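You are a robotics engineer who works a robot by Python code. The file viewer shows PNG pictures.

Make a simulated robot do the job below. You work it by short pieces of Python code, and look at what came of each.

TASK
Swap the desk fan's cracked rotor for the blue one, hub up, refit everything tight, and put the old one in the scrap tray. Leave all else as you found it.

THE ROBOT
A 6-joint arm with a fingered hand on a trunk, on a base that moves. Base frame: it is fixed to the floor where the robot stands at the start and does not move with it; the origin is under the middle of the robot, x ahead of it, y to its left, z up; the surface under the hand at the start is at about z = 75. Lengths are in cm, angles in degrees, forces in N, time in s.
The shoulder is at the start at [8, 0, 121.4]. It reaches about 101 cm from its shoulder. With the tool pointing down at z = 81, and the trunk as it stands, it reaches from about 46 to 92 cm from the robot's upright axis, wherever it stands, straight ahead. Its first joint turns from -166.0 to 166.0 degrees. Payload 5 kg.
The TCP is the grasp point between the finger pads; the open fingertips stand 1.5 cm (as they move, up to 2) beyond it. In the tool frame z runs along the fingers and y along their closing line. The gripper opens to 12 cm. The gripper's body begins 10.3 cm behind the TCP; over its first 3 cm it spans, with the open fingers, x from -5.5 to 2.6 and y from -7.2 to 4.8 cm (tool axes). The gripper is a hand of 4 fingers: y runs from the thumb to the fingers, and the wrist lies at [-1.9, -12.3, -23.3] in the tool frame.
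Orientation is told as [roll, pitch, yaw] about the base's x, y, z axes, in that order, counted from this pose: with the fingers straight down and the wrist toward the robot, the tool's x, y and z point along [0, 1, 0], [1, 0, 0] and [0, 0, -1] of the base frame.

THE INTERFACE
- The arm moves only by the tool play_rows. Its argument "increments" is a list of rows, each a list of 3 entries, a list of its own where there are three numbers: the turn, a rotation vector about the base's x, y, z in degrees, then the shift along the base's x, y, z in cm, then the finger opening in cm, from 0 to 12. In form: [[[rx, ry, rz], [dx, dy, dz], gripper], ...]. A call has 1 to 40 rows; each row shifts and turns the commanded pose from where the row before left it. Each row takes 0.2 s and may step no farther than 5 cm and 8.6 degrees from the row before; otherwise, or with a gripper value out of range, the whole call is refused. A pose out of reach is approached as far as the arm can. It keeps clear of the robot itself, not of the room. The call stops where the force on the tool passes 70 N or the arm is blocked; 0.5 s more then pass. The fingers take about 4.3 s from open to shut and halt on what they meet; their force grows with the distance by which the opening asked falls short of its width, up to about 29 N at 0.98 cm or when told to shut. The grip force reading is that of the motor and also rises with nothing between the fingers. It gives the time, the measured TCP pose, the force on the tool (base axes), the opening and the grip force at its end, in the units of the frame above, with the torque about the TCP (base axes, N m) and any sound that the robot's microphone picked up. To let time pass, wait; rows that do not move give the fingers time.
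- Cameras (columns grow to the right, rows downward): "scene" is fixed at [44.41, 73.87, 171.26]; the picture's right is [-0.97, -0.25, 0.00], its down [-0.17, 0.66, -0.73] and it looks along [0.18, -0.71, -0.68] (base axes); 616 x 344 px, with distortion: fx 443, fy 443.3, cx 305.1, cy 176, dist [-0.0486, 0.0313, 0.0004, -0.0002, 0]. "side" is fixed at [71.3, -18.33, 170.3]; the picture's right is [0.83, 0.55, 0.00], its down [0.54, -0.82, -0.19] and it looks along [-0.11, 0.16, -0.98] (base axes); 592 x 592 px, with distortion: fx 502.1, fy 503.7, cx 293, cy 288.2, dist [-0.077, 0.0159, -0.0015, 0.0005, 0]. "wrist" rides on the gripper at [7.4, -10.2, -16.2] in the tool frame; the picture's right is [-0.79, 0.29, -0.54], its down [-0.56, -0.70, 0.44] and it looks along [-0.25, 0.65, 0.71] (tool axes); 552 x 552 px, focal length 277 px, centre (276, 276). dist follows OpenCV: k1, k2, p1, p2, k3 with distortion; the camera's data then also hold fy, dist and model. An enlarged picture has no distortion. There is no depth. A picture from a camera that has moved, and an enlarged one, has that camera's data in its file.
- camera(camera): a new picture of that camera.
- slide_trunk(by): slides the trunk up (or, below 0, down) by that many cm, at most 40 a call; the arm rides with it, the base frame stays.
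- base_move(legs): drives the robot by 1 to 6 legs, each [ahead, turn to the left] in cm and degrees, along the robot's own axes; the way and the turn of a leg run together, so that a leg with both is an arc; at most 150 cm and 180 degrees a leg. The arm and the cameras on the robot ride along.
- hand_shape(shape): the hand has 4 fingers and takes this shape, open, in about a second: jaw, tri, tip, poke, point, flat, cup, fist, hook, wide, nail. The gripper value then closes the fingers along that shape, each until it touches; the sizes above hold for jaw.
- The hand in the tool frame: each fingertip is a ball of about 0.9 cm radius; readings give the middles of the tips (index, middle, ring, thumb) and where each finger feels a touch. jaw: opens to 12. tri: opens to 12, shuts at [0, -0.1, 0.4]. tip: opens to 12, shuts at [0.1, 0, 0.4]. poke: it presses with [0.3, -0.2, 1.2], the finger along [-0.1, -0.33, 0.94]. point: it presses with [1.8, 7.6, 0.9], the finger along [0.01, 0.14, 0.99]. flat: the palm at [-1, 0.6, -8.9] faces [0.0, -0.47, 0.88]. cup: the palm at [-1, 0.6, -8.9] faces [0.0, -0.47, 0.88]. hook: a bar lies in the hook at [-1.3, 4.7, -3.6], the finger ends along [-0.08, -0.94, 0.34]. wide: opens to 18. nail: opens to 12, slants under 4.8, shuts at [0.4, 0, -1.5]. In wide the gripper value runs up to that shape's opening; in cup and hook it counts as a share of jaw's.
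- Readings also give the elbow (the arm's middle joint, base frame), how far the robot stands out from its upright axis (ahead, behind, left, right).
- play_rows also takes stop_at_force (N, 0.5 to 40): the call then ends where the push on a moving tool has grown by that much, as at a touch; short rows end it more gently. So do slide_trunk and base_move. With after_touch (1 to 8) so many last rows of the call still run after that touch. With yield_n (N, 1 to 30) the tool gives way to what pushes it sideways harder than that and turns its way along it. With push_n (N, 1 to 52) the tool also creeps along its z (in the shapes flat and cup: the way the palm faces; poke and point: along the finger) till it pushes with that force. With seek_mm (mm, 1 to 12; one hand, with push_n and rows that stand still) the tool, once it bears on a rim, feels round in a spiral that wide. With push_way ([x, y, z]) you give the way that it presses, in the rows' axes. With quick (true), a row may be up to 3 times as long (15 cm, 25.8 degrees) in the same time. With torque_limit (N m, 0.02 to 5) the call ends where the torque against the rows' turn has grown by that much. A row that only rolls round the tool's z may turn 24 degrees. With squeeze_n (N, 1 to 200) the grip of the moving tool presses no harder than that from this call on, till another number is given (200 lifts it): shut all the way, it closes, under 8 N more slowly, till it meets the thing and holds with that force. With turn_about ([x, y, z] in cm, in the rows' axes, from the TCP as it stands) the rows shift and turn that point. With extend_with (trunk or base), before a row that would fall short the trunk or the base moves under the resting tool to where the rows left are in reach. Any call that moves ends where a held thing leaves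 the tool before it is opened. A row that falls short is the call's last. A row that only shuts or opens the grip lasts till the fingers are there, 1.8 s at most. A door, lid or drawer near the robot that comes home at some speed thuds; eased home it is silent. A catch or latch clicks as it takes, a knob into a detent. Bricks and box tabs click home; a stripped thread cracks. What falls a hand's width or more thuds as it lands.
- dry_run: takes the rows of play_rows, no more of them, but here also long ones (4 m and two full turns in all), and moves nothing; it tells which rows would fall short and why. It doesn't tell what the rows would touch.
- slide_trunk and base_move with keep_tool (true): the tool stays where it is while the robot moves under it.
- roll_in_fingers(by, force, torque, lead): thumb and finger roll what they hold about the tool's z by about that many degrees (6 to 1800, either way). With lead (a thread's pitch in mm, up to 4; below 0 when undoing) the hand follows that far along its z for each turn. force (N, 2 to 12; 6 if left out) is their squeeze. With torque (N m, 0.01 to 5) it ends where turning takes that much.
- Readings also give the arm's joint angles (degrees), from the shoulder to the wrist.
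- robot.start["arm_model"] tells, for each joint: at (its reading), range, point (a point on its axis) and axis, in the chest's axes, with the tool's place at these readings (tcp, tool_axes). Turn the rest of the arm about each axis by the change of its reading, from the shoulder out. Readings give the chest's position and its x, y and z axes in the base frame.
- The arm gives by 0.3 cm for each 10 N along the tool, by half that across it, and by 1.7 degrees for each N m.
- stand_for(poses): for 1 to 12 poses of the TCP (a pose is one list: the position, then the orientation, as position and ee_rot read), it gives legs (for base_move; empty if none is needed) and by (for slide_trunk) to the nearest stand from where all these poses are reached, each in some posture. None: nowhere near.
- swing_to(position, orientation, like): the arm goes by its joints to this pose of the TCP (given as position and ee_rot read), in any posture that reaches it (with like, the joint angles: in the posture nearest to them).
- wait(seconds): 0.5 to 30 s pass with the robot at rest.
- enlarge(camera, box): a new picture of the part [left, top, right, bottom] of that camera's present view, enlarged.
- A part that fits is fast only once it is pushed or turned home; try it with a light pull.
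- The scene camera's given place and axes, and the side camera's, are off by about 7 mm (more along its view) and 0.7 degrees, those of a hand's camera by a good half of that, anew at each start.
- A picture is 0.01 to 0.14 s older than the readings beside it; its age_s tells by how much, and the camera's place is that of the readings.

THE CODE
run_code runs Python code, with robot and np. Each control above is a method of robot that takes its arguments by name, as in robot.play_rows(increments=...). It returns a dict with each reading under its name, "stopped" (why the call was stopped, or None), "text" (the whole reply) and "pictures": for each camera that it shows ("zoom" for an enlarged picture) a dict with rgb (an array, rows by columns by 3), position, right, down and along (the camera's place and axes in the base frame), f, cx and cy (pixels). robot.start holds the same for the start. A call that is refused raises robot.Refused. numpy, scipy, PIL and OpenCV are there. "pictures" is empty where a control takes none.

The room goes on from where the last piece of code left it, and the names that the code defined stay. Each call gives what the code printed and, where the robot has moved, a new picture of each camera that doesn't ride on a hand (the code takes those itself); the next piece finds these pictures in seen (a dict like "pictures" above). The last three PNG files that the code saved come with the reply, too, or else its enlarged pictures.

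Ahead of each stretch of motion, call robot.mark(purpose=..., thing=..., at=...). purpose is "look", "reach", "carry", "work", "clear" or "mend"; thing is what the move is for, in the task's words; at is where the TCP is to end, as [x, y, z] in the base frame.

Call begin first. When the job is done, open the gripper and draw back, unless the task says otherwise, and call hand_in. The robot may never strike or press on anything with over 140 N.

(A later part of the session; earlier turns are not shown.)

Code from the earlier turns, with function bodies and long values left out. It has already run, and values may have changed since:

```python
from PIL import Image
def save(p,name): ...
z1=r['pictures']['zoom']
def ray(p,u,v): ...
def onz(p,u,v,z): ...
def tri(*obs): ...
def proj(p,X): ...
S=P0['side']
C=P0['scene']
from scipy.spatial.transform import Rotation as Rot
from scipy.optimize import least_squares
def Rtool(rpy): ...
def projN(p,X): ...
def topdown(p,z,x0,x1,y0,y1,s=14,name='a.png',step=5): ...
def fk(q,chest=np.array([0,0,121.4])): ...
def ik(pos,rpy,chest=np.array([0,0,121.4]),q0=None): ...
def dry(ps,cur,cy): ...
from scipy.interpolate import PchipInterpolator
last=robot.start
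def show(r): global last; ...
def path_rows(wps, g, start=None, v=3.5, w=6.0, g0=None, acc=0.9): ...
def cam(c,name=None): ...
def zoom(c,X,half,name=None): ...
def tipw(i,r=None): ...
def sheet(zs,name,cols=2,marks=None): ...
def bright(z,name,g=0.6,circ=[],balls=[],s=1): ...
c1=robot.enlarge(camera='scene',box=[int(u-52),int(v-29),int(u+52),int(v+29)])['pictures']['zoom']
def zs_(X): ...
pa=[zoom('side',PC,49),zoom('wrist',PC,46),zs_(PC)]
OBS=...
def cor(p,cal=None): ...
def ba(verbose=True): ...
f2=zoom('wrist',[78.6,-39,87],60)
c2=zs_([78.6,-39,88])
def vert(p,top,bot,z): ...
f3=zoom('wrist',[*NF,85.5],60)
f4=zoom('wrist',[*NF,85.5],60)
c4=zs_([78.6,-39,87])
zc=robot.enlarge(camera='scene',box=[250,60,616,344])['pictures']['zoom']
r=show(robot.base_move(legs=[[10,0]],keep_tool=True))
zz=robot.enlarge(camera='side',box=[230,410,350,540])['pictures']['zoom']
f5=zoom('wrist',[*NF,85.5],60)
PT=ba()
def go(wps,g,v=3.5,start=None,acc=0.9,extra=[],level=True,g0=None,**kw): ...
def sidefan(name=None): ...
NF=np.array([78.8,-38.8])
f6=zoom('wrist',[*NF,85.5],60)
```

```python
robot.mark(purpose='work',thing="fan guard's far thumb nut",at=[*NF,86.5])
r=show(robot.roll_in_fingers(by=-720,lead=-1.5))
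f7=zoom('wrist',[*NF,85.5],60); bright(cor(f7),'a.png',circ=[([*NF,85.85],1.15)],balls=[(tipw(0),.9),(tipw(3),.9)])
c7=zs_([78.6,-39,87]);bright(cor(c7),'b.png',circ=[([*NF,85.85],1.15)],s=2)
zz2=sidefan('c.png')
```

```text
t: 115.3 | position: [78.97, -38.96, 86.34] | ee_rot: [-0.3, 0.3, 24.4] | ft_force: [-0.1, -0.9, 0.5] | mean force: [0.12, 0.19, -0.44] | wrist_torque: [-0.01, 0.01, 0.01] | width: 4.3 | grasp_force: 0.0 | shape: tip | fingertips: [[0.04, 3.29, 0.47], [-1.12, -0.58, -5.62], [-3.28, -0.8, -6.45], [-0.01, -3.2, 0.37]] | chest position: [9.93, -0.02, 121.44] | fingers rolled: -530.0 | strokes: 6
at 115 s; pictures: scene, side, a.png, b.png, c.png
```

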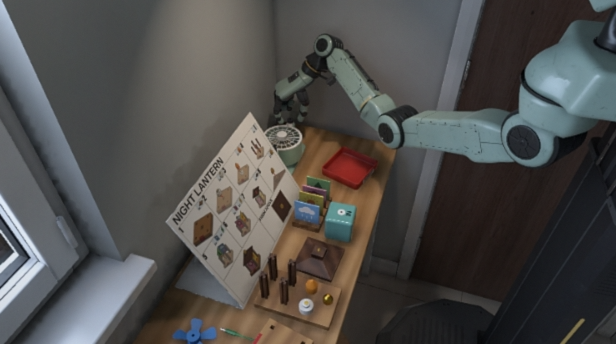

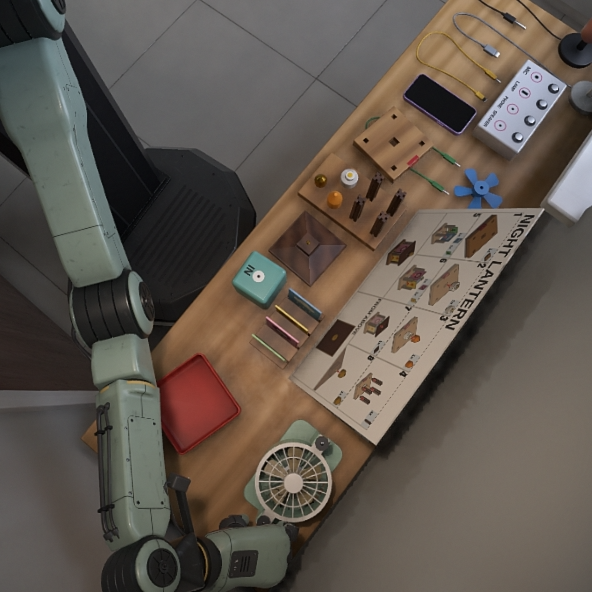

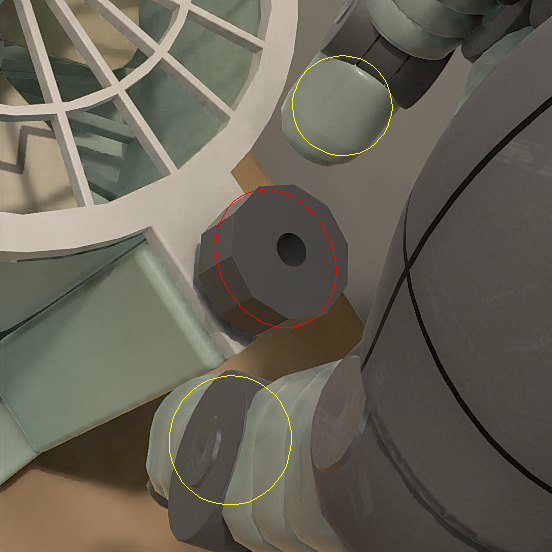

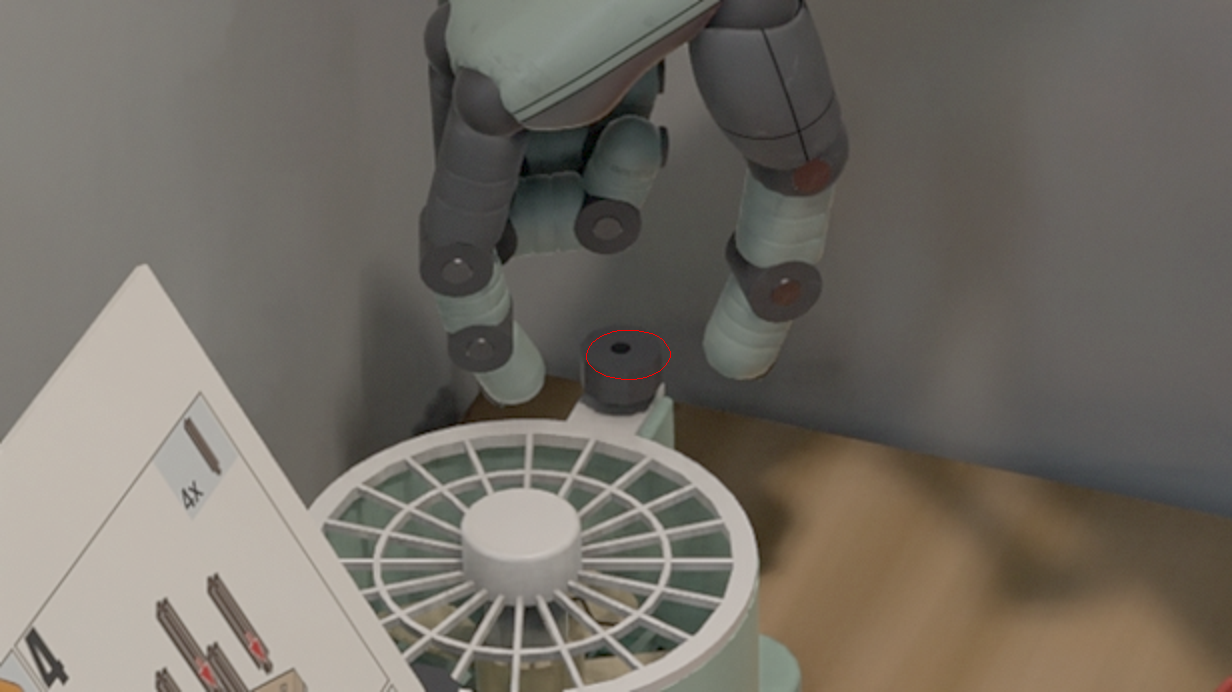

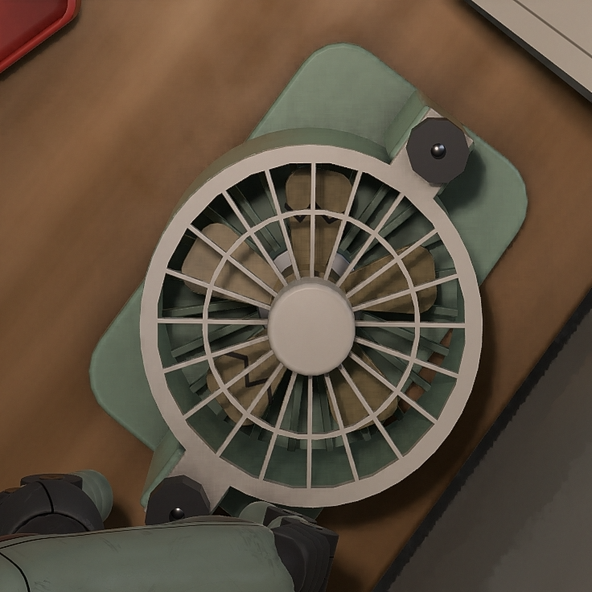

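```python
print(last['stands out'],last['joint angles'])
def T(*o): return tri(*[(cor(p),u,v) for p,u,v in o])
print('top',T((f7,291,249),(c7,310,173.7),(zz2,177.5,513)))
print('top before',T((f2,242.7,281.7),(c1,246.3,186.8),(z1,165,513)),T((c1,246.3,186.8),(z1,165,513)),T((c7,310,173.7),(zz2,177.5,513)),T((c4,315.5,176.7),(zz,171,508)))
print('ear',T((f7,231,172),(zz2,230,487)),T((f7,148,227),(zz2,185,451)))
```

```text
[75.1, 29.6, 33.8, 51.9] [42.0, 53.8, 0.0, 57.9, 33.3, -94.1, -58.7]
top (array([ 78.99, -38.78,  86.05]), [0.05, 0.03, 0.05])
top before (array([ 78.62, -39.05,  85.87]), [0.05, 0.03, 0.04]) (array([ 78.63, -39.  ,  85.9 ]), [0.01, 0.01]) (array([ 78.98, -38.7 ,  86.13]), [0.0, 0.0]) (array([ 78.69, -38.74,  85.95]), [0.01, 0.01])
ear (array([ 80.24, -37.33,  84.29]), [0.02, 0.02]) (array([ 78.17, -37.2 ,  84.31]), [0.04, 0.04])
at 115 s; pictures: none, as the robot has not moved
```

```python
r=show(robot.roll_in_fingers(by=-1080,lead=-1.5))
print(last['stands out'])
f8=zoom('wrist',[*NF,86],60); bright(cor(f8),'a.png',circ=[([*NF,85.85],1.15)],balls=[(tipw(0),.9),(tipw(3),.9)])
c8=zs_([78.6,-39,87]);bright(cor(c8),'b.png',s=2)
zz3=sidefan('c.png')
```

```text
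t: 179.9 | position: [78.9, -38.6, 86.47] | ee_rot: [-0.7, 0.1, 24.3] | ft_force: [0.5, -0.6, 0.9] | mean force: [-0.6, 0.31, -0.17] | wrist_torque: [-0.02, -0.02, 0.04] | width: 2.6 | grasp_force: 0.0 | shape: tip | fingertips: [[0.07, 2.28, 0.54], [-1.18, -0.52, -5.81], [-3.36, -0.78, -6.68], [-0.01, -2.37, 0.42]] | chest position: [9.93, -0.02, 121.44] | fingers rolled: -480.0 | strokes: 6
[75.0, 29.6, 33.8, 51.4]
at 180 s; pictures: scene, side, a.png, b.png, c.png
```

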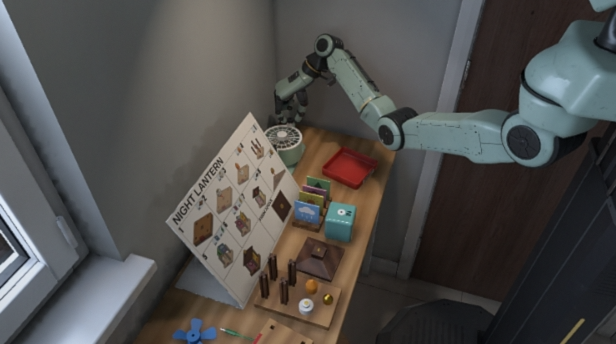

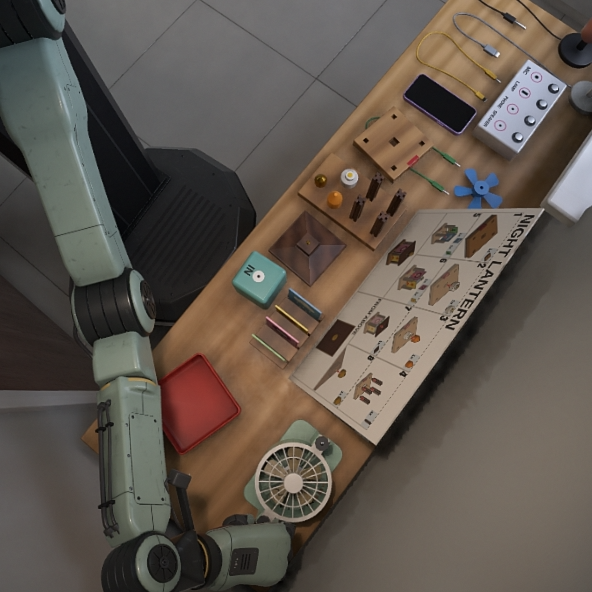

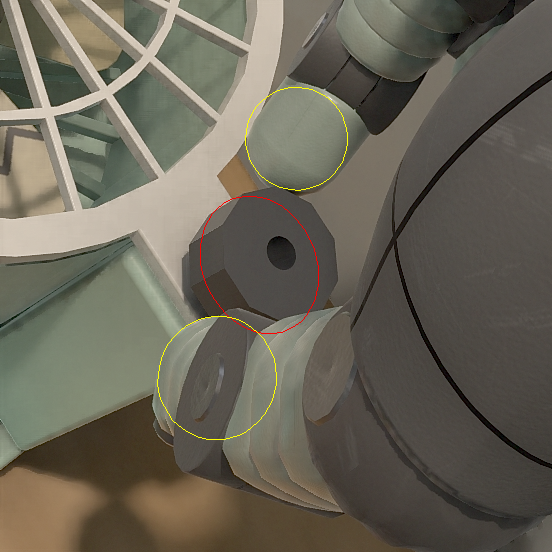

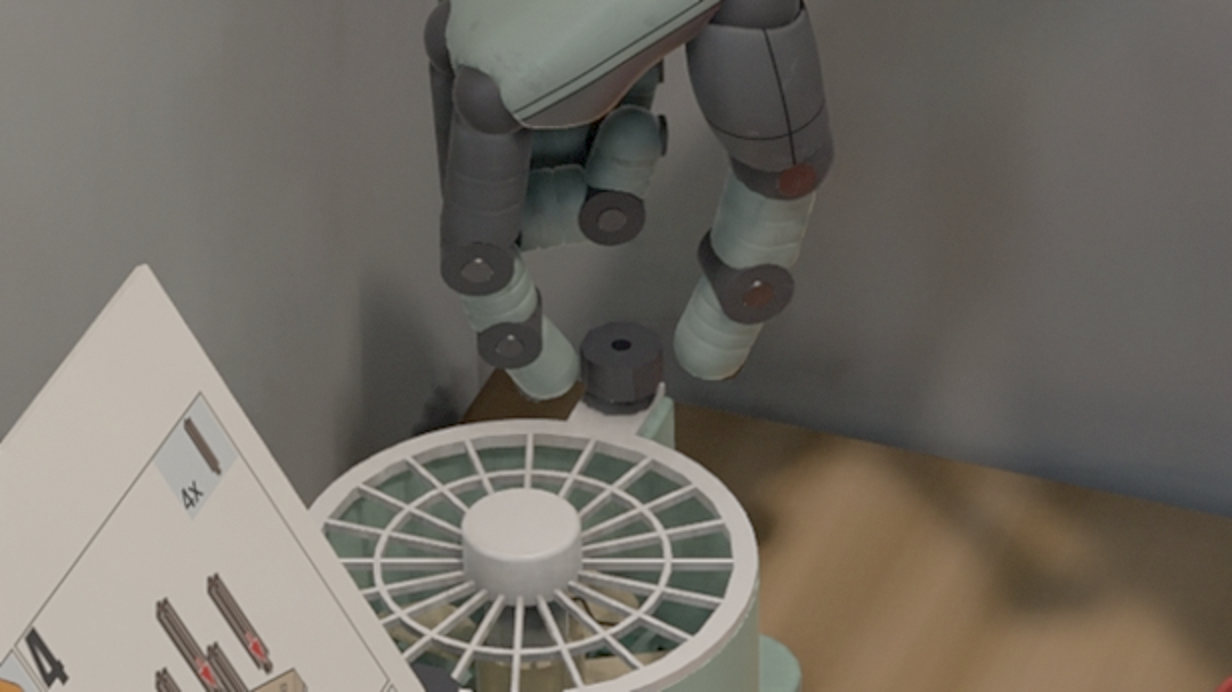

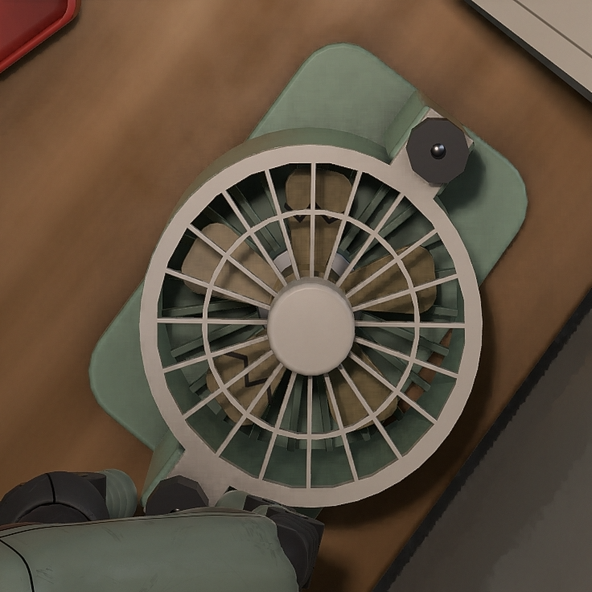

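```python
def rise(p,c1_,c2_,h,ref=None,ze=84.25):
    p=cor(p);a=onz(p,*c1_,ze);b=onz(p,*c2_,ze);m=(a+b)/2
    if ref is None: return onz(p,*h,ze+1.6)-m
    s=least_squares(lambda z:projN(p,m+ref+[0,0,z[0]])-h,[0.]);return s.x,s.fun
ref=rise(f3,(146,196),(121,307),(262,256));print(ref)
for a in [(f2,(143.5,227),(114.5,329),(242.7,281.7)),(f5,(160,164),(114,265),(261.5,237)),(f6,(145,205),(140,321),(274,255)),(f7,(231,172),(148,227),(291,249)),(f8,(217,176),(134,231),(281,252.5))]:
    print(rise(*a,ref))
ims=[]
for c in (c2,c4,c7,c8):
    u,v=proj(cor(c),[78.9,-38.8,85.3]);im=Image.fromarray((255*(c['rgb']/255.)**.5).astype(np.uint8)).crop((int(u-45),int(v-45),int(u+45),int(v+45))).resize((450,450),Image.BICUBIC);ims.append(np.array(im))
Image.fromarray(np.hstack(ims)).save('a.png')
```

```text
[-0.17 -1.52  1.6 ]
(array([0.08]), array([0.39, 0.7 ]))
(array([-0.05]), array([-2.86, -4.72]))
(array([0.01]), array([-1.84, -3.2 ]))
(array([0.1]), array([-2.4 , -4.27]))
(array([0.24]), array([-2.64, -4.98]))
at 180 s; pictures: a.png
```

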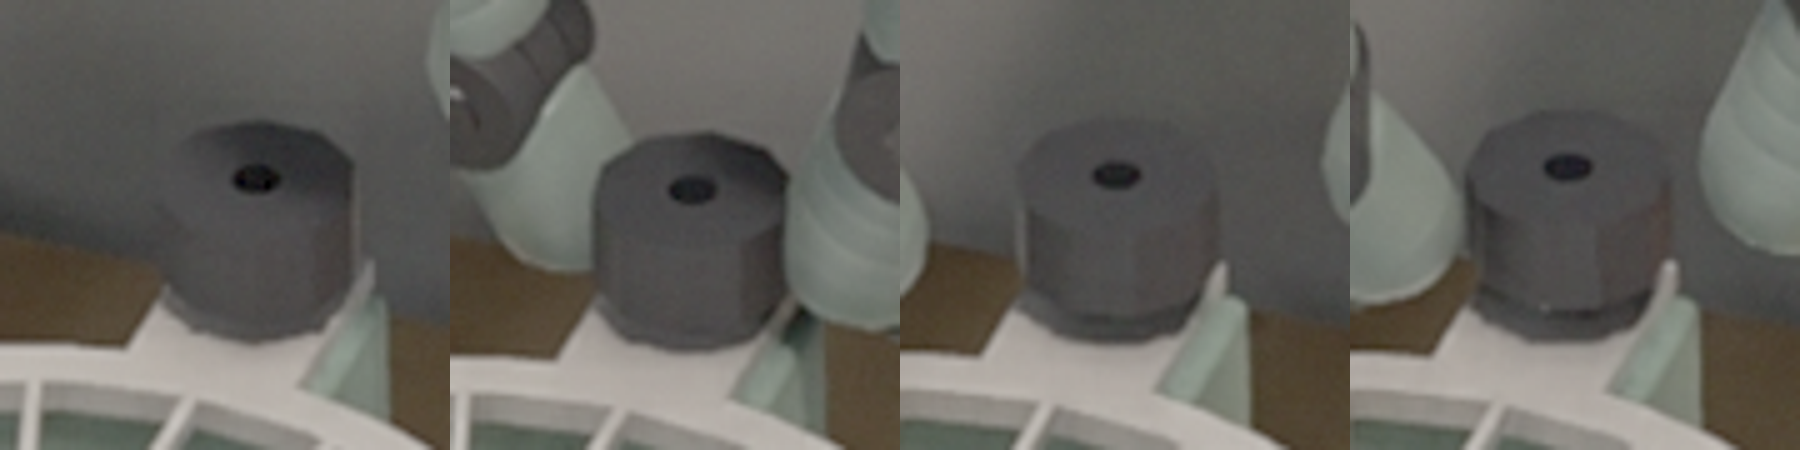

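```python
r=show(robot.roll_in_fingers(by=-1080,lead=-1.0))
f9=zoom('wrist',[*NF,86],60); bright(cor(f9),'a.png',circ=[([*NF,85.85],1.15)],balls=[(tipw(0),.9),(tipw(3),.9)])
c9=zs_([78.6,-39,87])
def crops(cs,X,name,h=45):
    ims=[]
    for c in cs:
        u,v=proj(cor(c),X);im=Image.fromarray((255*(c['rgb']/255.)**.5).astype(np.uint8)).crop((int(u-h),int(v-h),int(u+h),int(v+h))).resize((450,450),Image.BICUBIC);ims.append(np.array(im))
    Image.fromarray(np.hstack(ims)).save(name)
crops((c7,c8,c9),[78.9,-38.8,85.3],'b.png')
```

```text
t: 195.6 | position: [79.01, -38.89, 86.94] | ee_rot: [-0.9, 0.0, 34.2] | ft_force: [-0.3, -0.5, -0.4] | wrist_torque: [-0.01, 0.03, 0.0] | width: 1.8 | grasp_force: 8.7 | shape: tip | fingertips: [[0.19, 1.69, 0.47], [-1.02, -0.29, -6.85], [-3.32, -0.49, -7.76], [0.12, -1.72, 0.23]] | touch: [[0.12, 1.08, 0.49], -, -, [0.22, -0.97, 0.32]] | chest position: [9.93, -0.03, 121.44] | fingers rolled: -130.0 | strokes: 2 | stopped: it has come off its thread and is still held
at 196 s; pictures: scene, side, a.png, b.png
```

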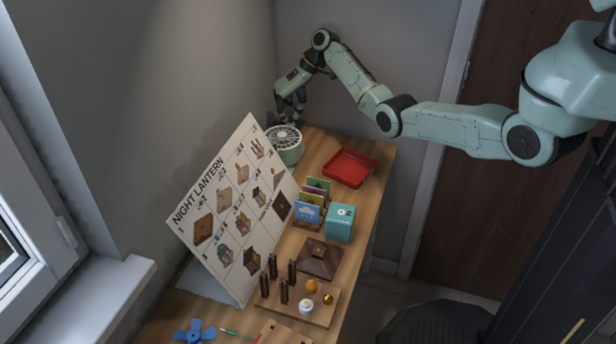

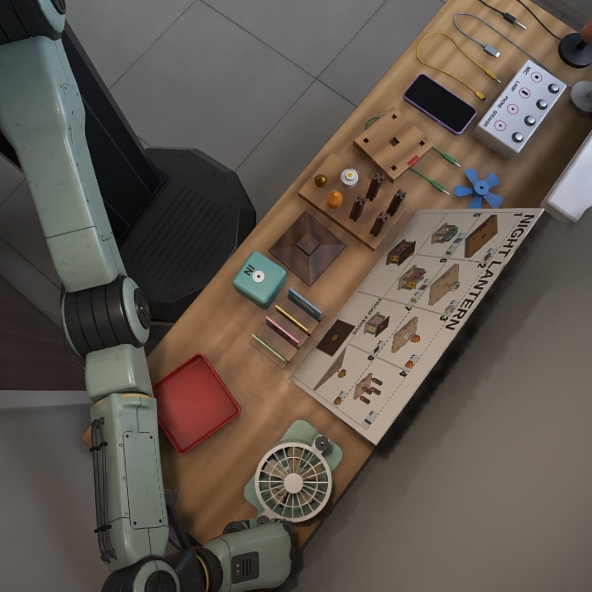

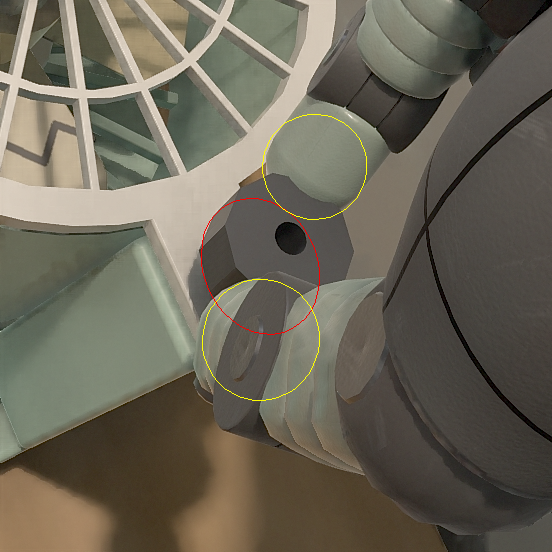

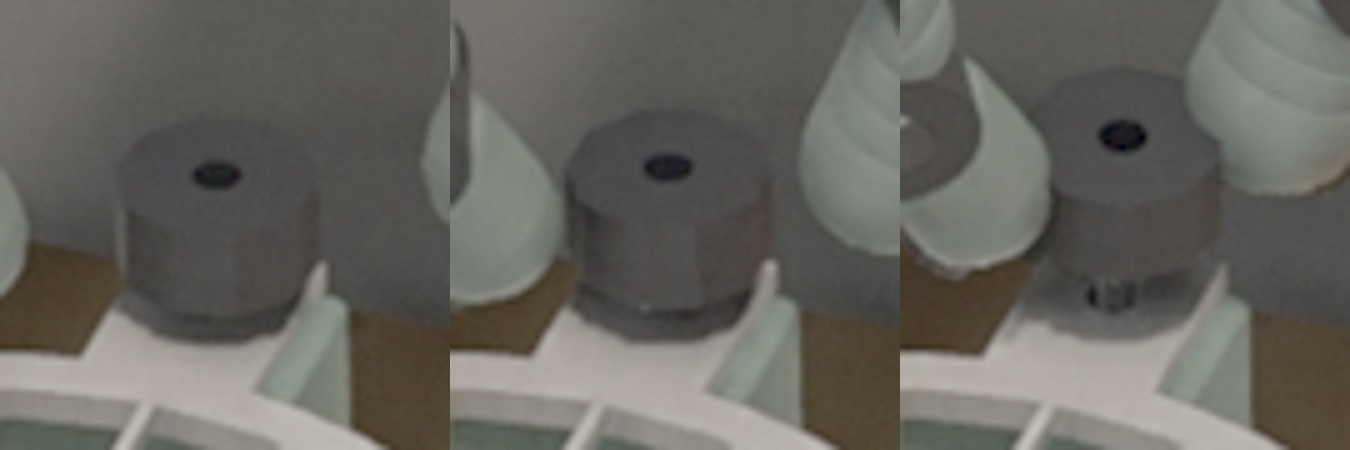

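```python
print(last['stands out'])
CH=np.array([9.93,0,121.44])
for pos,yaw in [([57.5,-19.5,76],-20),([57.5,-19.5,84],-20),([63.3,-21.2,76],-20),([63.3,-21.2,88],-20),([69,-22.5,76],-20),([57.5,-31,79],-20),([57.5,-31,88],-20),([80,-45,76],-25),([67,-43,77],-60),([66,0,91],0),([81,34.6,77],20)]:
    print(pos,yaw,*ik(np.array(pos),[0,0,yaw],CH,q0=[30,50,0,60,0,-75,0]))
```

```text
[75.6, 29.6, 33.8, 53.6]
[57.5, -19.5, 76] -20 [ 32.02  -0.44   0.   129.86   7.21 -93.01  -9.27] 3.362016265711351e-10 [20.94 -1.89 80.71]
[57.5, -19.5, 84] -20 [  32.02    8.14    0.    136.83    7.58 -108.43   -7.24] 2.834905176386117e-13 [26.05 -5.09 81.69]
[63.3, -21.2, 76] -20 [ 29.56   7.13  -0.   120.66   5.74 -91.17  -7.55] 7.193974779958857e-10 [25.66 -4.39 81.53]
[63.3, -21.2, 88] -20 [  29.56   19.31    0.    129.29    6.18 -111.88   -5.36] 4.681964064355524e-14 [32.81 -8.45 84.31]
[69, -22.5, 76] -20 [ 27.36  14.18  -0.   110.92   4.42 -88.33  -6.02] 2.642237948812362e-11 [30.11 -6.31 82.92]
[57.5, -31, 79] -20 [ 46.28  11.4   -0.   120.88  15.6  -97.93 -19.32] 4.536445863457552e-09 [26.1  -8.56 82.3 ]
[57.5, -31, 88] -20 [  46.28   20.73   -0.    126.7    16.76 -112.5   -14.95] 1.502111589041224e-10 [ 30.39 -13.03  84.74]
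[80, -45, 76] -25 [ 39.67  44.22   0.    59.54   9.46 -67.95 -15.38] 8.742083683140524e-10 [ 41.92 -19.9   94.97]
[67, -43, 77] -60 [ 38.92  26.49  -0.    93.37 -12.55 -84.88  18.25] 9.757223673438617e-14 [ 34.74 -13.59  86.73]
[66, 0, 91] 0 [   3.09   21.23   -0.    134.52    2.11 -118.78   -1.45] 2.146847796503869e-10 [36.24 -0.99 84.9 ]
[81, 34.6, 77] 20 [-28.71  35.38  -0.    77.77  -5.37 -76.53   8.23] 4.834745613264449e-09 [41.36 12.83 90.49]
at 196 s; pictures: none, as the robot has not moved
```

```python
PB_=np.array([63.3,-21.2])
robot.mark(purpose='carry',thing="fan guard's far thumb nut",at=[*PB_,76.5])
p=np.array(last['position'])
go([[p[0],p[1],88.8,34.2],[77.5,-37,90,24],[71,-30,88.5,0],[64.5,-22.5,82,-15],[*PB_,78.2,-15]],0,v=3,acc=.6,squeeze_n=8)
g1=zoom('wrist',last['position'],60); bright(cor(g1),'a.png',balls=[(tipw(0),.9),(tipw(3),.9)])
c10=zs_([78.6,-39,87]);bright(c10,'b.png',s=2)
zz4=sidefan('c.png')
```

```text
t: 199.2 | position: [63.22, -21.21, 78.12] | ee_rot: [-0.2, 0.3, -14.9] | ft_force: [0.2, -0.3, 0.4] | wrist_torque: [0.02, -0.01, 0.0] | width: 1.81 | grasp_force: 7.8 | shape: tip | fingertips: [[0.12, 1.8, 0.45], [-1.02, -0.29, -6.85], [-3.32, -0.49, -7.76], [-0.02, -1.8, 0.37]] | touch: [[0.13, 1.09, 0.47], -, -, [0.06, -1.03, 0.29]] | joints allow a turn about the tool's z of: [70.0, -60.0] | chest position: [9.93, -0.01, 121.44]
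at 199 s; pictures: scene, side, a.png, b.png, c.png
```

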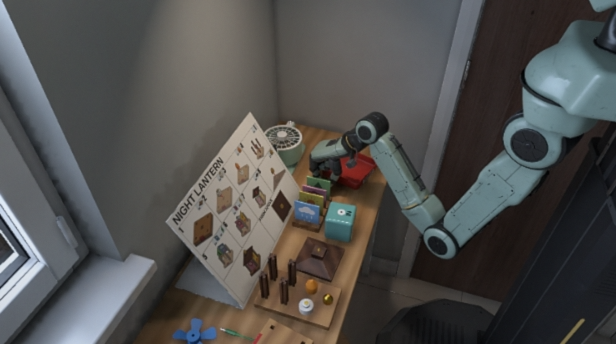

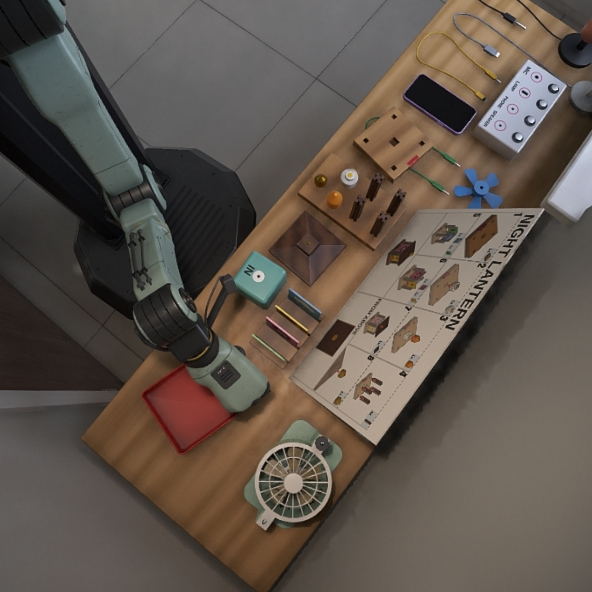

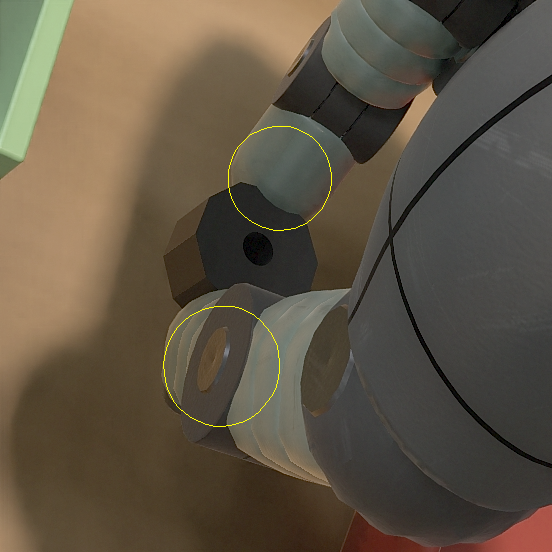

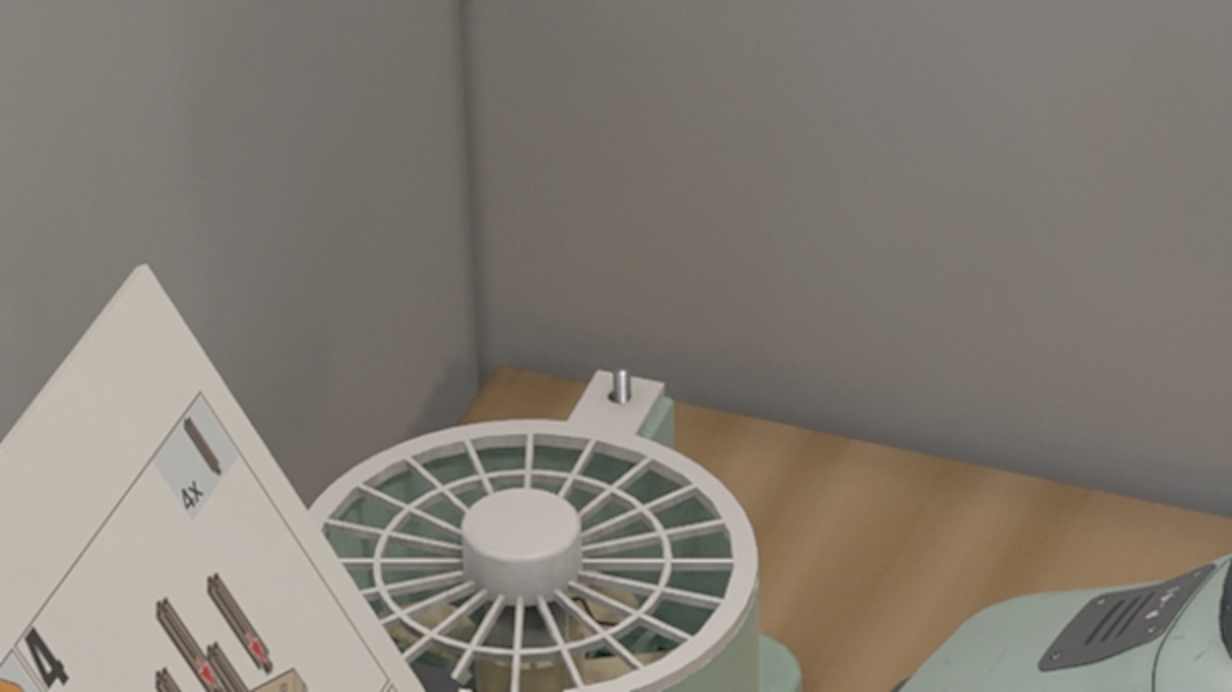

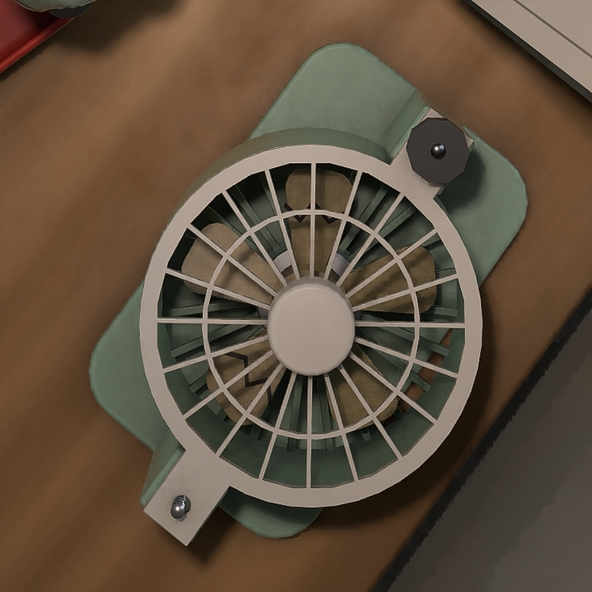

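```python
def down(d,g,step=0.2,f=2.0,**kw):
    n=int(np.ceil(d/step));return show(robot.play_rows(increments=[[[0,0,0],[0,0,-d/n],g]]*n,stop_at_force=f,**kw))
def grip(g,n=1,**kw): return show(robot.play_rows(increments=[[[0,0,0],[0,0,0],g]]*n,**kw))
r=down(2.2,0,step=.2,f=2)
g2=zoom('wrist',last['position'],60); bright(cor(g2),'a.png')
```

```text
t: 201.8 | position: [63.28, -21.25, 76.64] | ee_rot: [-0.2, 0.2, -14.9] | ft_force: [-0.5, 0.1, 1.4] | wrist_torque: [0.01, -0.02, -0.01] | width: 1.82 | grasp_force: 7.6 | shape: tip | fingertips: [[0.11, 1.57, 0.49], [-1.02, -0.29, -6.85], [-3.32, -0.49, -7.76], [-0.02, -1.8, 0.37]] | touch: [[0.06, 1.08, 0.45], -, -, [0.04, -1.05, 0.32]] | joints allow a turn about the tool's z of: [80.0, -60.0] | chest position: [9.9, -0.0, 121.44] | stopped in row 10: the force on the tool changed by as much as was asked; the commanded pose now lies on the row's line, as far along as the tool got
at 202 s; pictures: scene, side, a.png
```

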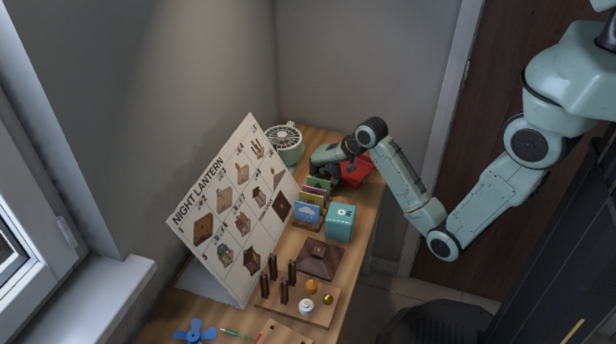

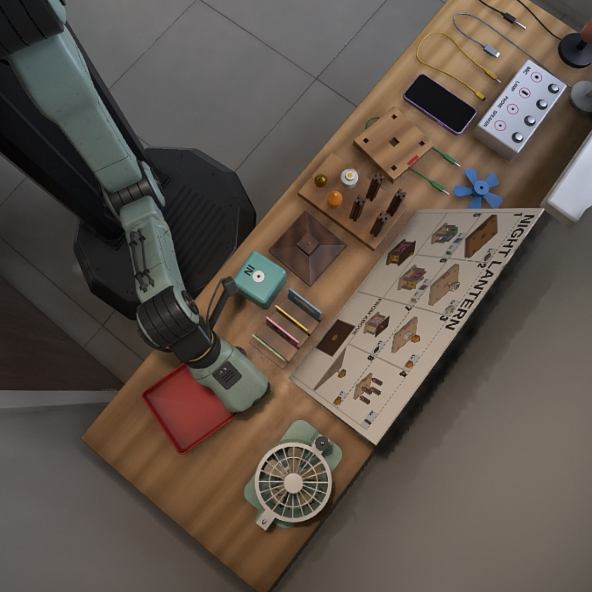

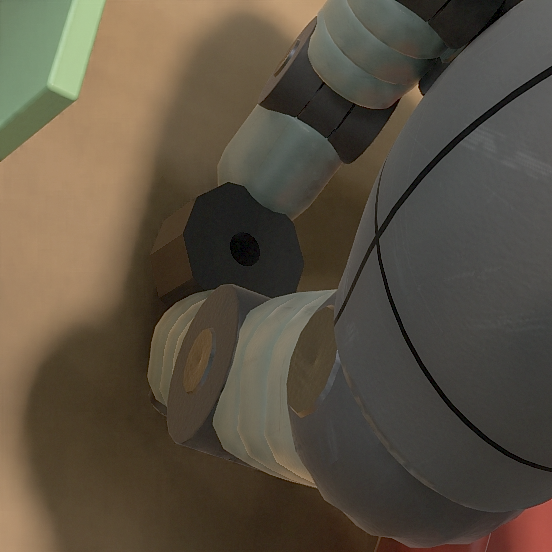

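```python
A_=PT['pbot2'];Btop=T((pa[0],300,308),(pa[1],883-616,280),(pa[2],1560-1232,151))[0];print(A_,Btop)
Ltop=T((S,545,209),(C,166,222))[0];print(Ltop)
eu=(Btop-A_);Lu=np.linalg.norm(eu);eu/=Lu;ev=Ltop-Btop;ev[2]=0;ev-=eu*(ev@eu);Lv=np.linalg.norm(ev);ev/=Lv
def dposter(X):
    d=X-A_;a=np.clip(d@eu,0,Lu);b=np.clip(d@ev,0,Lv);return np.linalg.norm(d-np.outer(a,eu)-np.outer(b,ev),axis=1)-0.3
def seg(a,b,ra,rb,n=6): return [np.r_[np.array(a)*(1-t)+np.array(b)*t,ra*(1-t)+rb*t] for t in np.linspace(0,1,n)]
HM=np.array(seg([0,2.7,.45],[.2,3.7,-1],.95,1.2)+seg([.2,3.7,-1],[.6,4.6,-3.8],1.2,1.3)+seg([.6,4.6,-3.8],[1.3,4.0,-9.5],1.3,1.6)+seg([1,3.5,-10],[.3,-6,-15],1.9,2.3)
 +seg([-4,3.5,-10],[-3.5,-6,-15],1.9,2.3)+seg([1,3.5,-10],[-4,3.5,-10],1.9,1.9)+seg([-1.2,4,-5],[-4,4,-6],1.3,1.3)
 +seg([0,-2.7,.4],[0,-3.9,-1],.95,1.3)+seg([0,-3.9,-1],[.3,-4.7,-4.6],1.3,1.6)+seg([.3,-4.7,-4.6],[.8,-3.7,-11],1.6,2.1)+seg([7.6,-11,-17],[0,-12,-21],2.6,2)+seg([-1.9,-12.3,-23.3],[-1.9,-8,-17],6,3.5))
GP=np.array([0.06,0,0.43])
G=np.array([79.97,-23.12,85.3])
for th in (0,15,20,25):
    out=[]
    for ps in range(-70,51,10):
        Rm=Rtool([th,0,ps]);tcp=G-Rm@GP
        d=(dposter(tcp+HM[:,:3]@Rm.T)-HM[:,3]).min();q,e,_=ik(tcp,[th,0,ps],CH,q0=[30,50,0,60,0,-75,0])
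        out.append('%d:%.1f(%d,%d)'%(ps,d,q[3],q[5]))
    print(th,' '.join(out))
```

```text
[ 69.33 -17.22  75.17] [ 84.21 -18.43 101.65]
[ 87.58  23.4  102.12]
0 -70:-1.2(89,-103) -60:-0.9(93,-100) -50:-0.3(95,-97) -40:0.4(97,-95) -30:1.2(97,-94) -20:2.0(97,-93) -10:2.1(95,-94) 0:1.8(93,-94) 10:1.6(89,-96) 20:1.2(85,-98) 30:0.6(80,-100) 40:0.0(74,-103) 50:-0.5(68,-105)
15 -70:-0.7(100,-96) -60:0.0(101,-94) -50:0.7(101,-92) -40:1.4(100,-91) -30:2.1(98,-91) -20:2.8(95,-92) -10:3.5(90,-93) 0:4.2(85,-95) 10:4.4(79,-97) 20:3.8(71,-100) 30:3.2(63,-102) 40:2.6(54,-105) 50:1.9(42,-106)
20 -70:-0.4(103,-93) -60:0.3(103,-91) -50:0.9(103,-90) -40:1.6(101,-89) -30:2.3(98,-90) -20:3.0(94,-91) -10:3.6(88,-93) 0:4.3(82,-95) 10:4.9(74,-98) 20:4.7(66,-100) 30:4.1(56,-102) 40:3.4(44,-104) 50:2.7(26,-103)
25 -70:-0.2(105,-89) -60:0.4(105,-88) -50:1.1(104,-87) -40:1.8(101,-87) -30:2.4(97,-88) -20:3.1(92,-90) -10:3.7(86,-92) 0:4.4(78,-95) 10:5.0(70,-98) 20:5.5(60,-100) 30:5.0(48,-102) 40:4.3(31,-102) 50:3.6(11,-99)
at 202 s; pictures: none, as the robot has not moved
```

```python
def E(e): return Rot.from_euler('xyz',e,degrees=True)
def path6(wps,start=None,v=3.5,w=6.5,acc=.9):
    s=np.r_[last['position'],last['ee_rot']] if start is None else np.array(start,float)
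    W=np.vstack([s,np.array(wps,float)])
    def dist(Q): return np.maximum(np.linalg.norm(np.diff(Q[:,:3],axis=0),axis=1),np.linalg.norm(np.diff(Q[:,3:],axis=0),axis=1)*v/w)
    Tt=np.r_[0,np.cumsum(np.maximum(dist(W),1e-4))]
    f=PchipInterpolator(Tt,W);tt=np.linspace(0,Tt[-1],600);L=np.r_[0,np.cumsum(dist(f(tt))+1e-9)]
    n=1
    while True:
        i=np.arange(n);sp=np.minimum(v,acc*np.minimum(i+1,n-i))
        if sp.sum()>=L[-1]:break
        n+=1
    return f(np.interp(np.r_[0,np.cumsum(sp)]/sp.sum()*L[-1],L,tt))
def rows6(P,g):
    gs=np.broadcast_to(g,len(P)-1)
    return [[(E(b[3:])*E(a[3:]).inv()).as_rotvec(degrees=True).tolist(),(b[:3]-a[:3]).tolist(),float(gg)] for a,b,gg in zip(P[:-1],P[1:],gs)]
def clear(P): return min((dposter(p[:3]+HM[:,:3]@Rtool(p[3:]).T)-HM[:,3]).min() for p in P)
def still(g,n=1): return [[[0,0,0],[0,0,0],float(g)]]*n
CMD=None
def go6(wps,g,start=None,v=3.5,acc=.9,pre=[],post=[],minclear=1.2,**kw):
    global CMD
    P=path6(wps,start,v=v,acc=acc);c=clear(P)
    assert c>minclear,c
    CMD=P[-1].copy()
    return show(robot.play_rows(increments=pre+rows6(P,g)+post,**kw))
def at(G,roll,yaw,pitch=0): return np.r_[np.array(G)-Rtool([roll,pitch,yaw])@GP,roll,pitch,yaw]
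NN=onz(cor(zz4),438,150.5,85.85);print(NN)
robot.mark(purpose='clear',thing="fan guard's far thumb nut",at=last['position'])
grip(3.4)
g3=zoom('wrist',last['position'],60)
tg=at([NN[0],NN[1],85.55],15,-35)
robot.mark(purpose='reach',thing="fan guard's near thumb nut",at=tg[:3].tolist())
go6([[63.4,-21.4,80,0,0,-15],[70,-24,88,7,0,-22],[77.5,-23.8,89,13,0,-32],at([NN[0],NN[1],87.3],15,-35)],3.4)
h1=zoom('wrist',NN,60); bright(cor(h1),'a.png',circ=[(NN,1.15)],balls=[(tipw(0),.9),(tipw(3),.9)])
s1=zoom('side',[66,-24,76],49,'b.png')
```

```text
[ 79.97 -23.13  85.85]
t: 203.4 | position: [63.28, -21.25, 76.6] | ee_rot: [-0.2, 0.2, -14.8] | ft_force: [-0.5, -0.3, 0.6] | mean force: [-0.04, 0.0, 0.49] | wrist_torque: [0.02, 0.02, -0.02] | width: 3.42 | grasp_force: 0.0 | shape: tip | fingertips: [[0.08, 2.66, 0.56], [-1.19, -0.5, -5.71], [-3.23, -0.84, -6.55], [-0.03, -2.8, 0.32]] | joints allow a turn about the tool's z of: [80.0, -60.0] | chest position: [9.92, -0.01, 121.44]
t: 206.1 | position: [79.95, -23.23, 87.69] | ee_rot: [15.1, -0.1, -34.8] | ft_force: [0.5, -0.8, 0.9] | wrist_torque: [0.0, 0.0, 0.02] | width: 3.43 | grasp_force: 0.1 | shape: tip | fingertips: [[0.08, 2.66, 0.56], [-1.2, -0.48, -5.59], [-3.32, -0.82, -6.48], [-0.03, -2.8, 0.32]] | joints allow a turn about the tool's z of: [60.0, -130.0] | chest position: [9.92, -0.03, 121.44]
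at 206 s; pictures: scene, side, a.png, b.png
```

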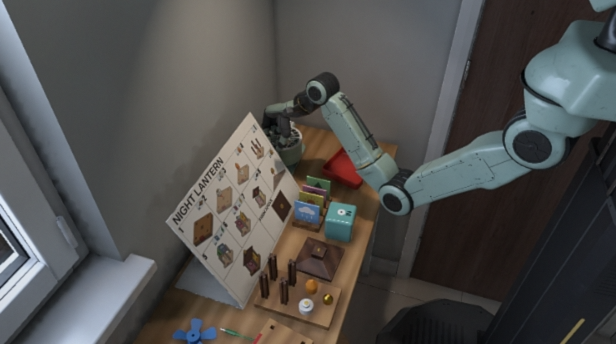

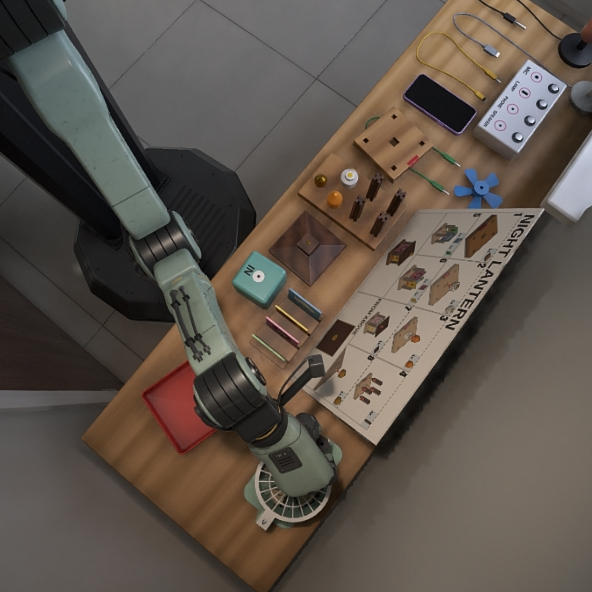

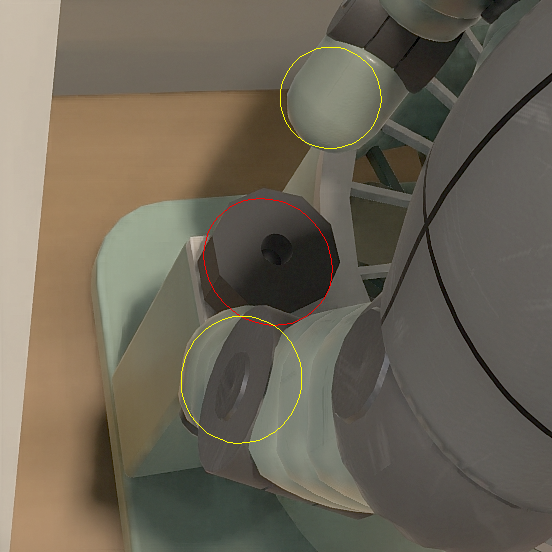

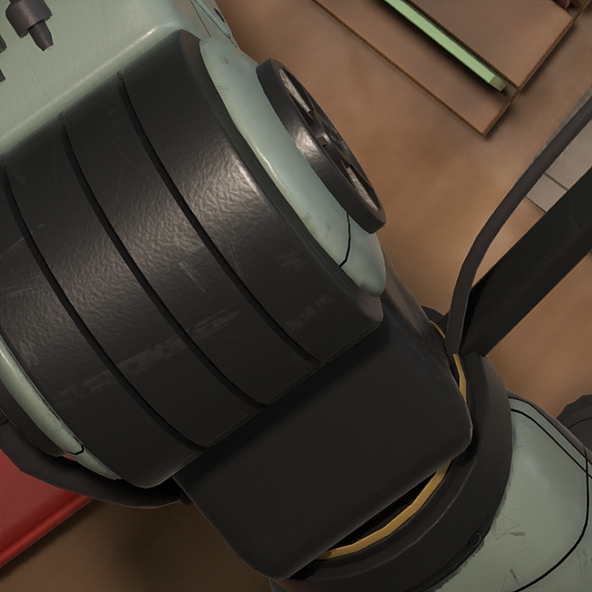

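```python
OBS['nutN2']=[(h1,276,249),(zz4,438.5,151)]
OBS['nutF2'].append((f6,274,255))
OBS['nutF3']=[(f7,291,249),(c7,310,173.7),(zz2,177.5,513)]
OBS['earF1']=[(f7,231,172),(f8,217,176),(zz4,231,487),(c10,284,210.5)]
OBS['earF2']=[(f7,148,227),(f8,134,231),(f9,148,221),(zz4,185,451)]
PT=ba()
print(onz(cor(h1),276,249,PT['nutN'][2]),onz(cor(zz4),438.5,151,PT['nutN'][2]),CMD)
```

```text
side [-0.26 -0.13 -0.44  0.24  0.03 -0.11] [0.28 0.25 0.22 0.16 0.18 0.16]
scene [-0.27 -0.02  0.03 -0.46 -0.04 -0.1 ] [0.35 0.34 0.27 0.14 0.16 0.17]
wrist [ 0.32 -0.01 -0.58 -0.38 -0.23  0.2 ] [0.08 0.07 0.12 0.11 0.16 0.15]
blue [80.69 34.63 78.31] [0.21 0.11 0.25] [(-0.1, 0.1), (-0.0, -0.2), (-1.1, -0.3)]
nutN [ 79.97 -23.4   85.79] [0.06 0.08 0.11] [(1.4, 2.4), (-0.1, 2.0), (0.4, 2.0), (-1.9, -0.4)]
nutF [ 78.66 -39.06  85.78] [0.05 0.07 0.11] [(-0.2, 0.1), (0.8, 0.6), (-5.0, -1.6), (4.7, 0.4)]
knob [ 79.32 -31.27  85.47] [0.08 0.08 0.19] [(-0.4, -3.0), (-0.8, 2.1), (2.3, -0.5), (3.3, -1.0)]
pframe [ 82.74 -17.45  99.02] [0.08 0.08 0.1 ] [(-0.6, 0.2), (-0.2, -0.5), (-0.6, 0.4)]
pbot [ 69.68 -16.43  76.42] [0.09 0.08 0.43] [(-0.0, 0.1), (-0.2, -0.0)]
pbot2 [ 69.36 -17.25  75.11] [0.1  0.08 0.48] [(-0.2, 0.4), (-0.8, -0.2)]
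green [ 67.36 -15.22  84.65] [0.08 0.07 0.14] [(-0.5, -1.8), (2.1, -1.7), (0.6, 0.4)]
earN1 [ 80.87 -25.09  84.19] [0.09 0.08 0.17] [(0.1, -1.0), (-0.2, 1.7)]
earN2 [ 78.89 -24.9   84.2 ] [0.08 0.08 0.16] [(-0.0, 0.2), (0.0, -0.3)]
stand [ 88.59 -18.94  75.1 ] [0.14 0.11 0.21] [(0.2, -0.9), (-0.3, 1.3)]
nutF2 [ 78.77 -38.74  85.95] [0.05 0.07 0.12] [(0.2, 0.3), (-2.7, 0.3), (1.3, 0.2), (2.9, 0.0)]
nutN2 [ 79.97 -23.14  86.34] [0.07 0.09 0.21] [(0.1, 0.0), (0.1, -0.0)]
nutF3 [ 79.03 -38.8   86.  ] [0.06 0.05 0.1 ] [(-1.3, -1.3), (0.7, 0.3), (-0.4, 1.4)]
earF1 [ 80.26 -37.34  84.33] [0.05 0.05 0.1 ] [(1.5, -0.2), (-1.0, 0.5), (-0.8, -0.7), (-1.5, 0.0)]
earF2 [ 78.19 -37.19  84.35] [0.06 0.05 0.12] [(2.4, -0.1), (0.6, 1.0), (-1.2, 0.2), (0.6, -1.7)]
fix [array([ 3. , -2.2]), array([ 0.1, -1.1]), array([ 0.7, -4.5]), array([-11.9,  12. ]), array([-15.7,  17.2]), array([-6.4, -5. ]), array([-0.5, -1.6]), array([ 0.9, -1.9])] chi2 66.59900500996253 65
[ 80.17 -23.36  85.79] [ 80.03 -23.17  85.79] [ 79.87 -23.27  87.7   15.     0.   -35.  ]
at 206 s; pictures: none, as the robot has not moved
```

```python
h1b=zoom('wrist',NN,60); bright(cor(h1b),'a.png',circ=[(NN,1.15)],s=2)
zz5=sidefan('b.png')
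print(h1['position'],h1b['position'])
w5=cam('wrist','c.png')
```

```text
[ 73.26 -15.13 105.16] [ 73.26 -15.13 105.16]
at 206 s; pictures: a.png, b.png, c.png
```

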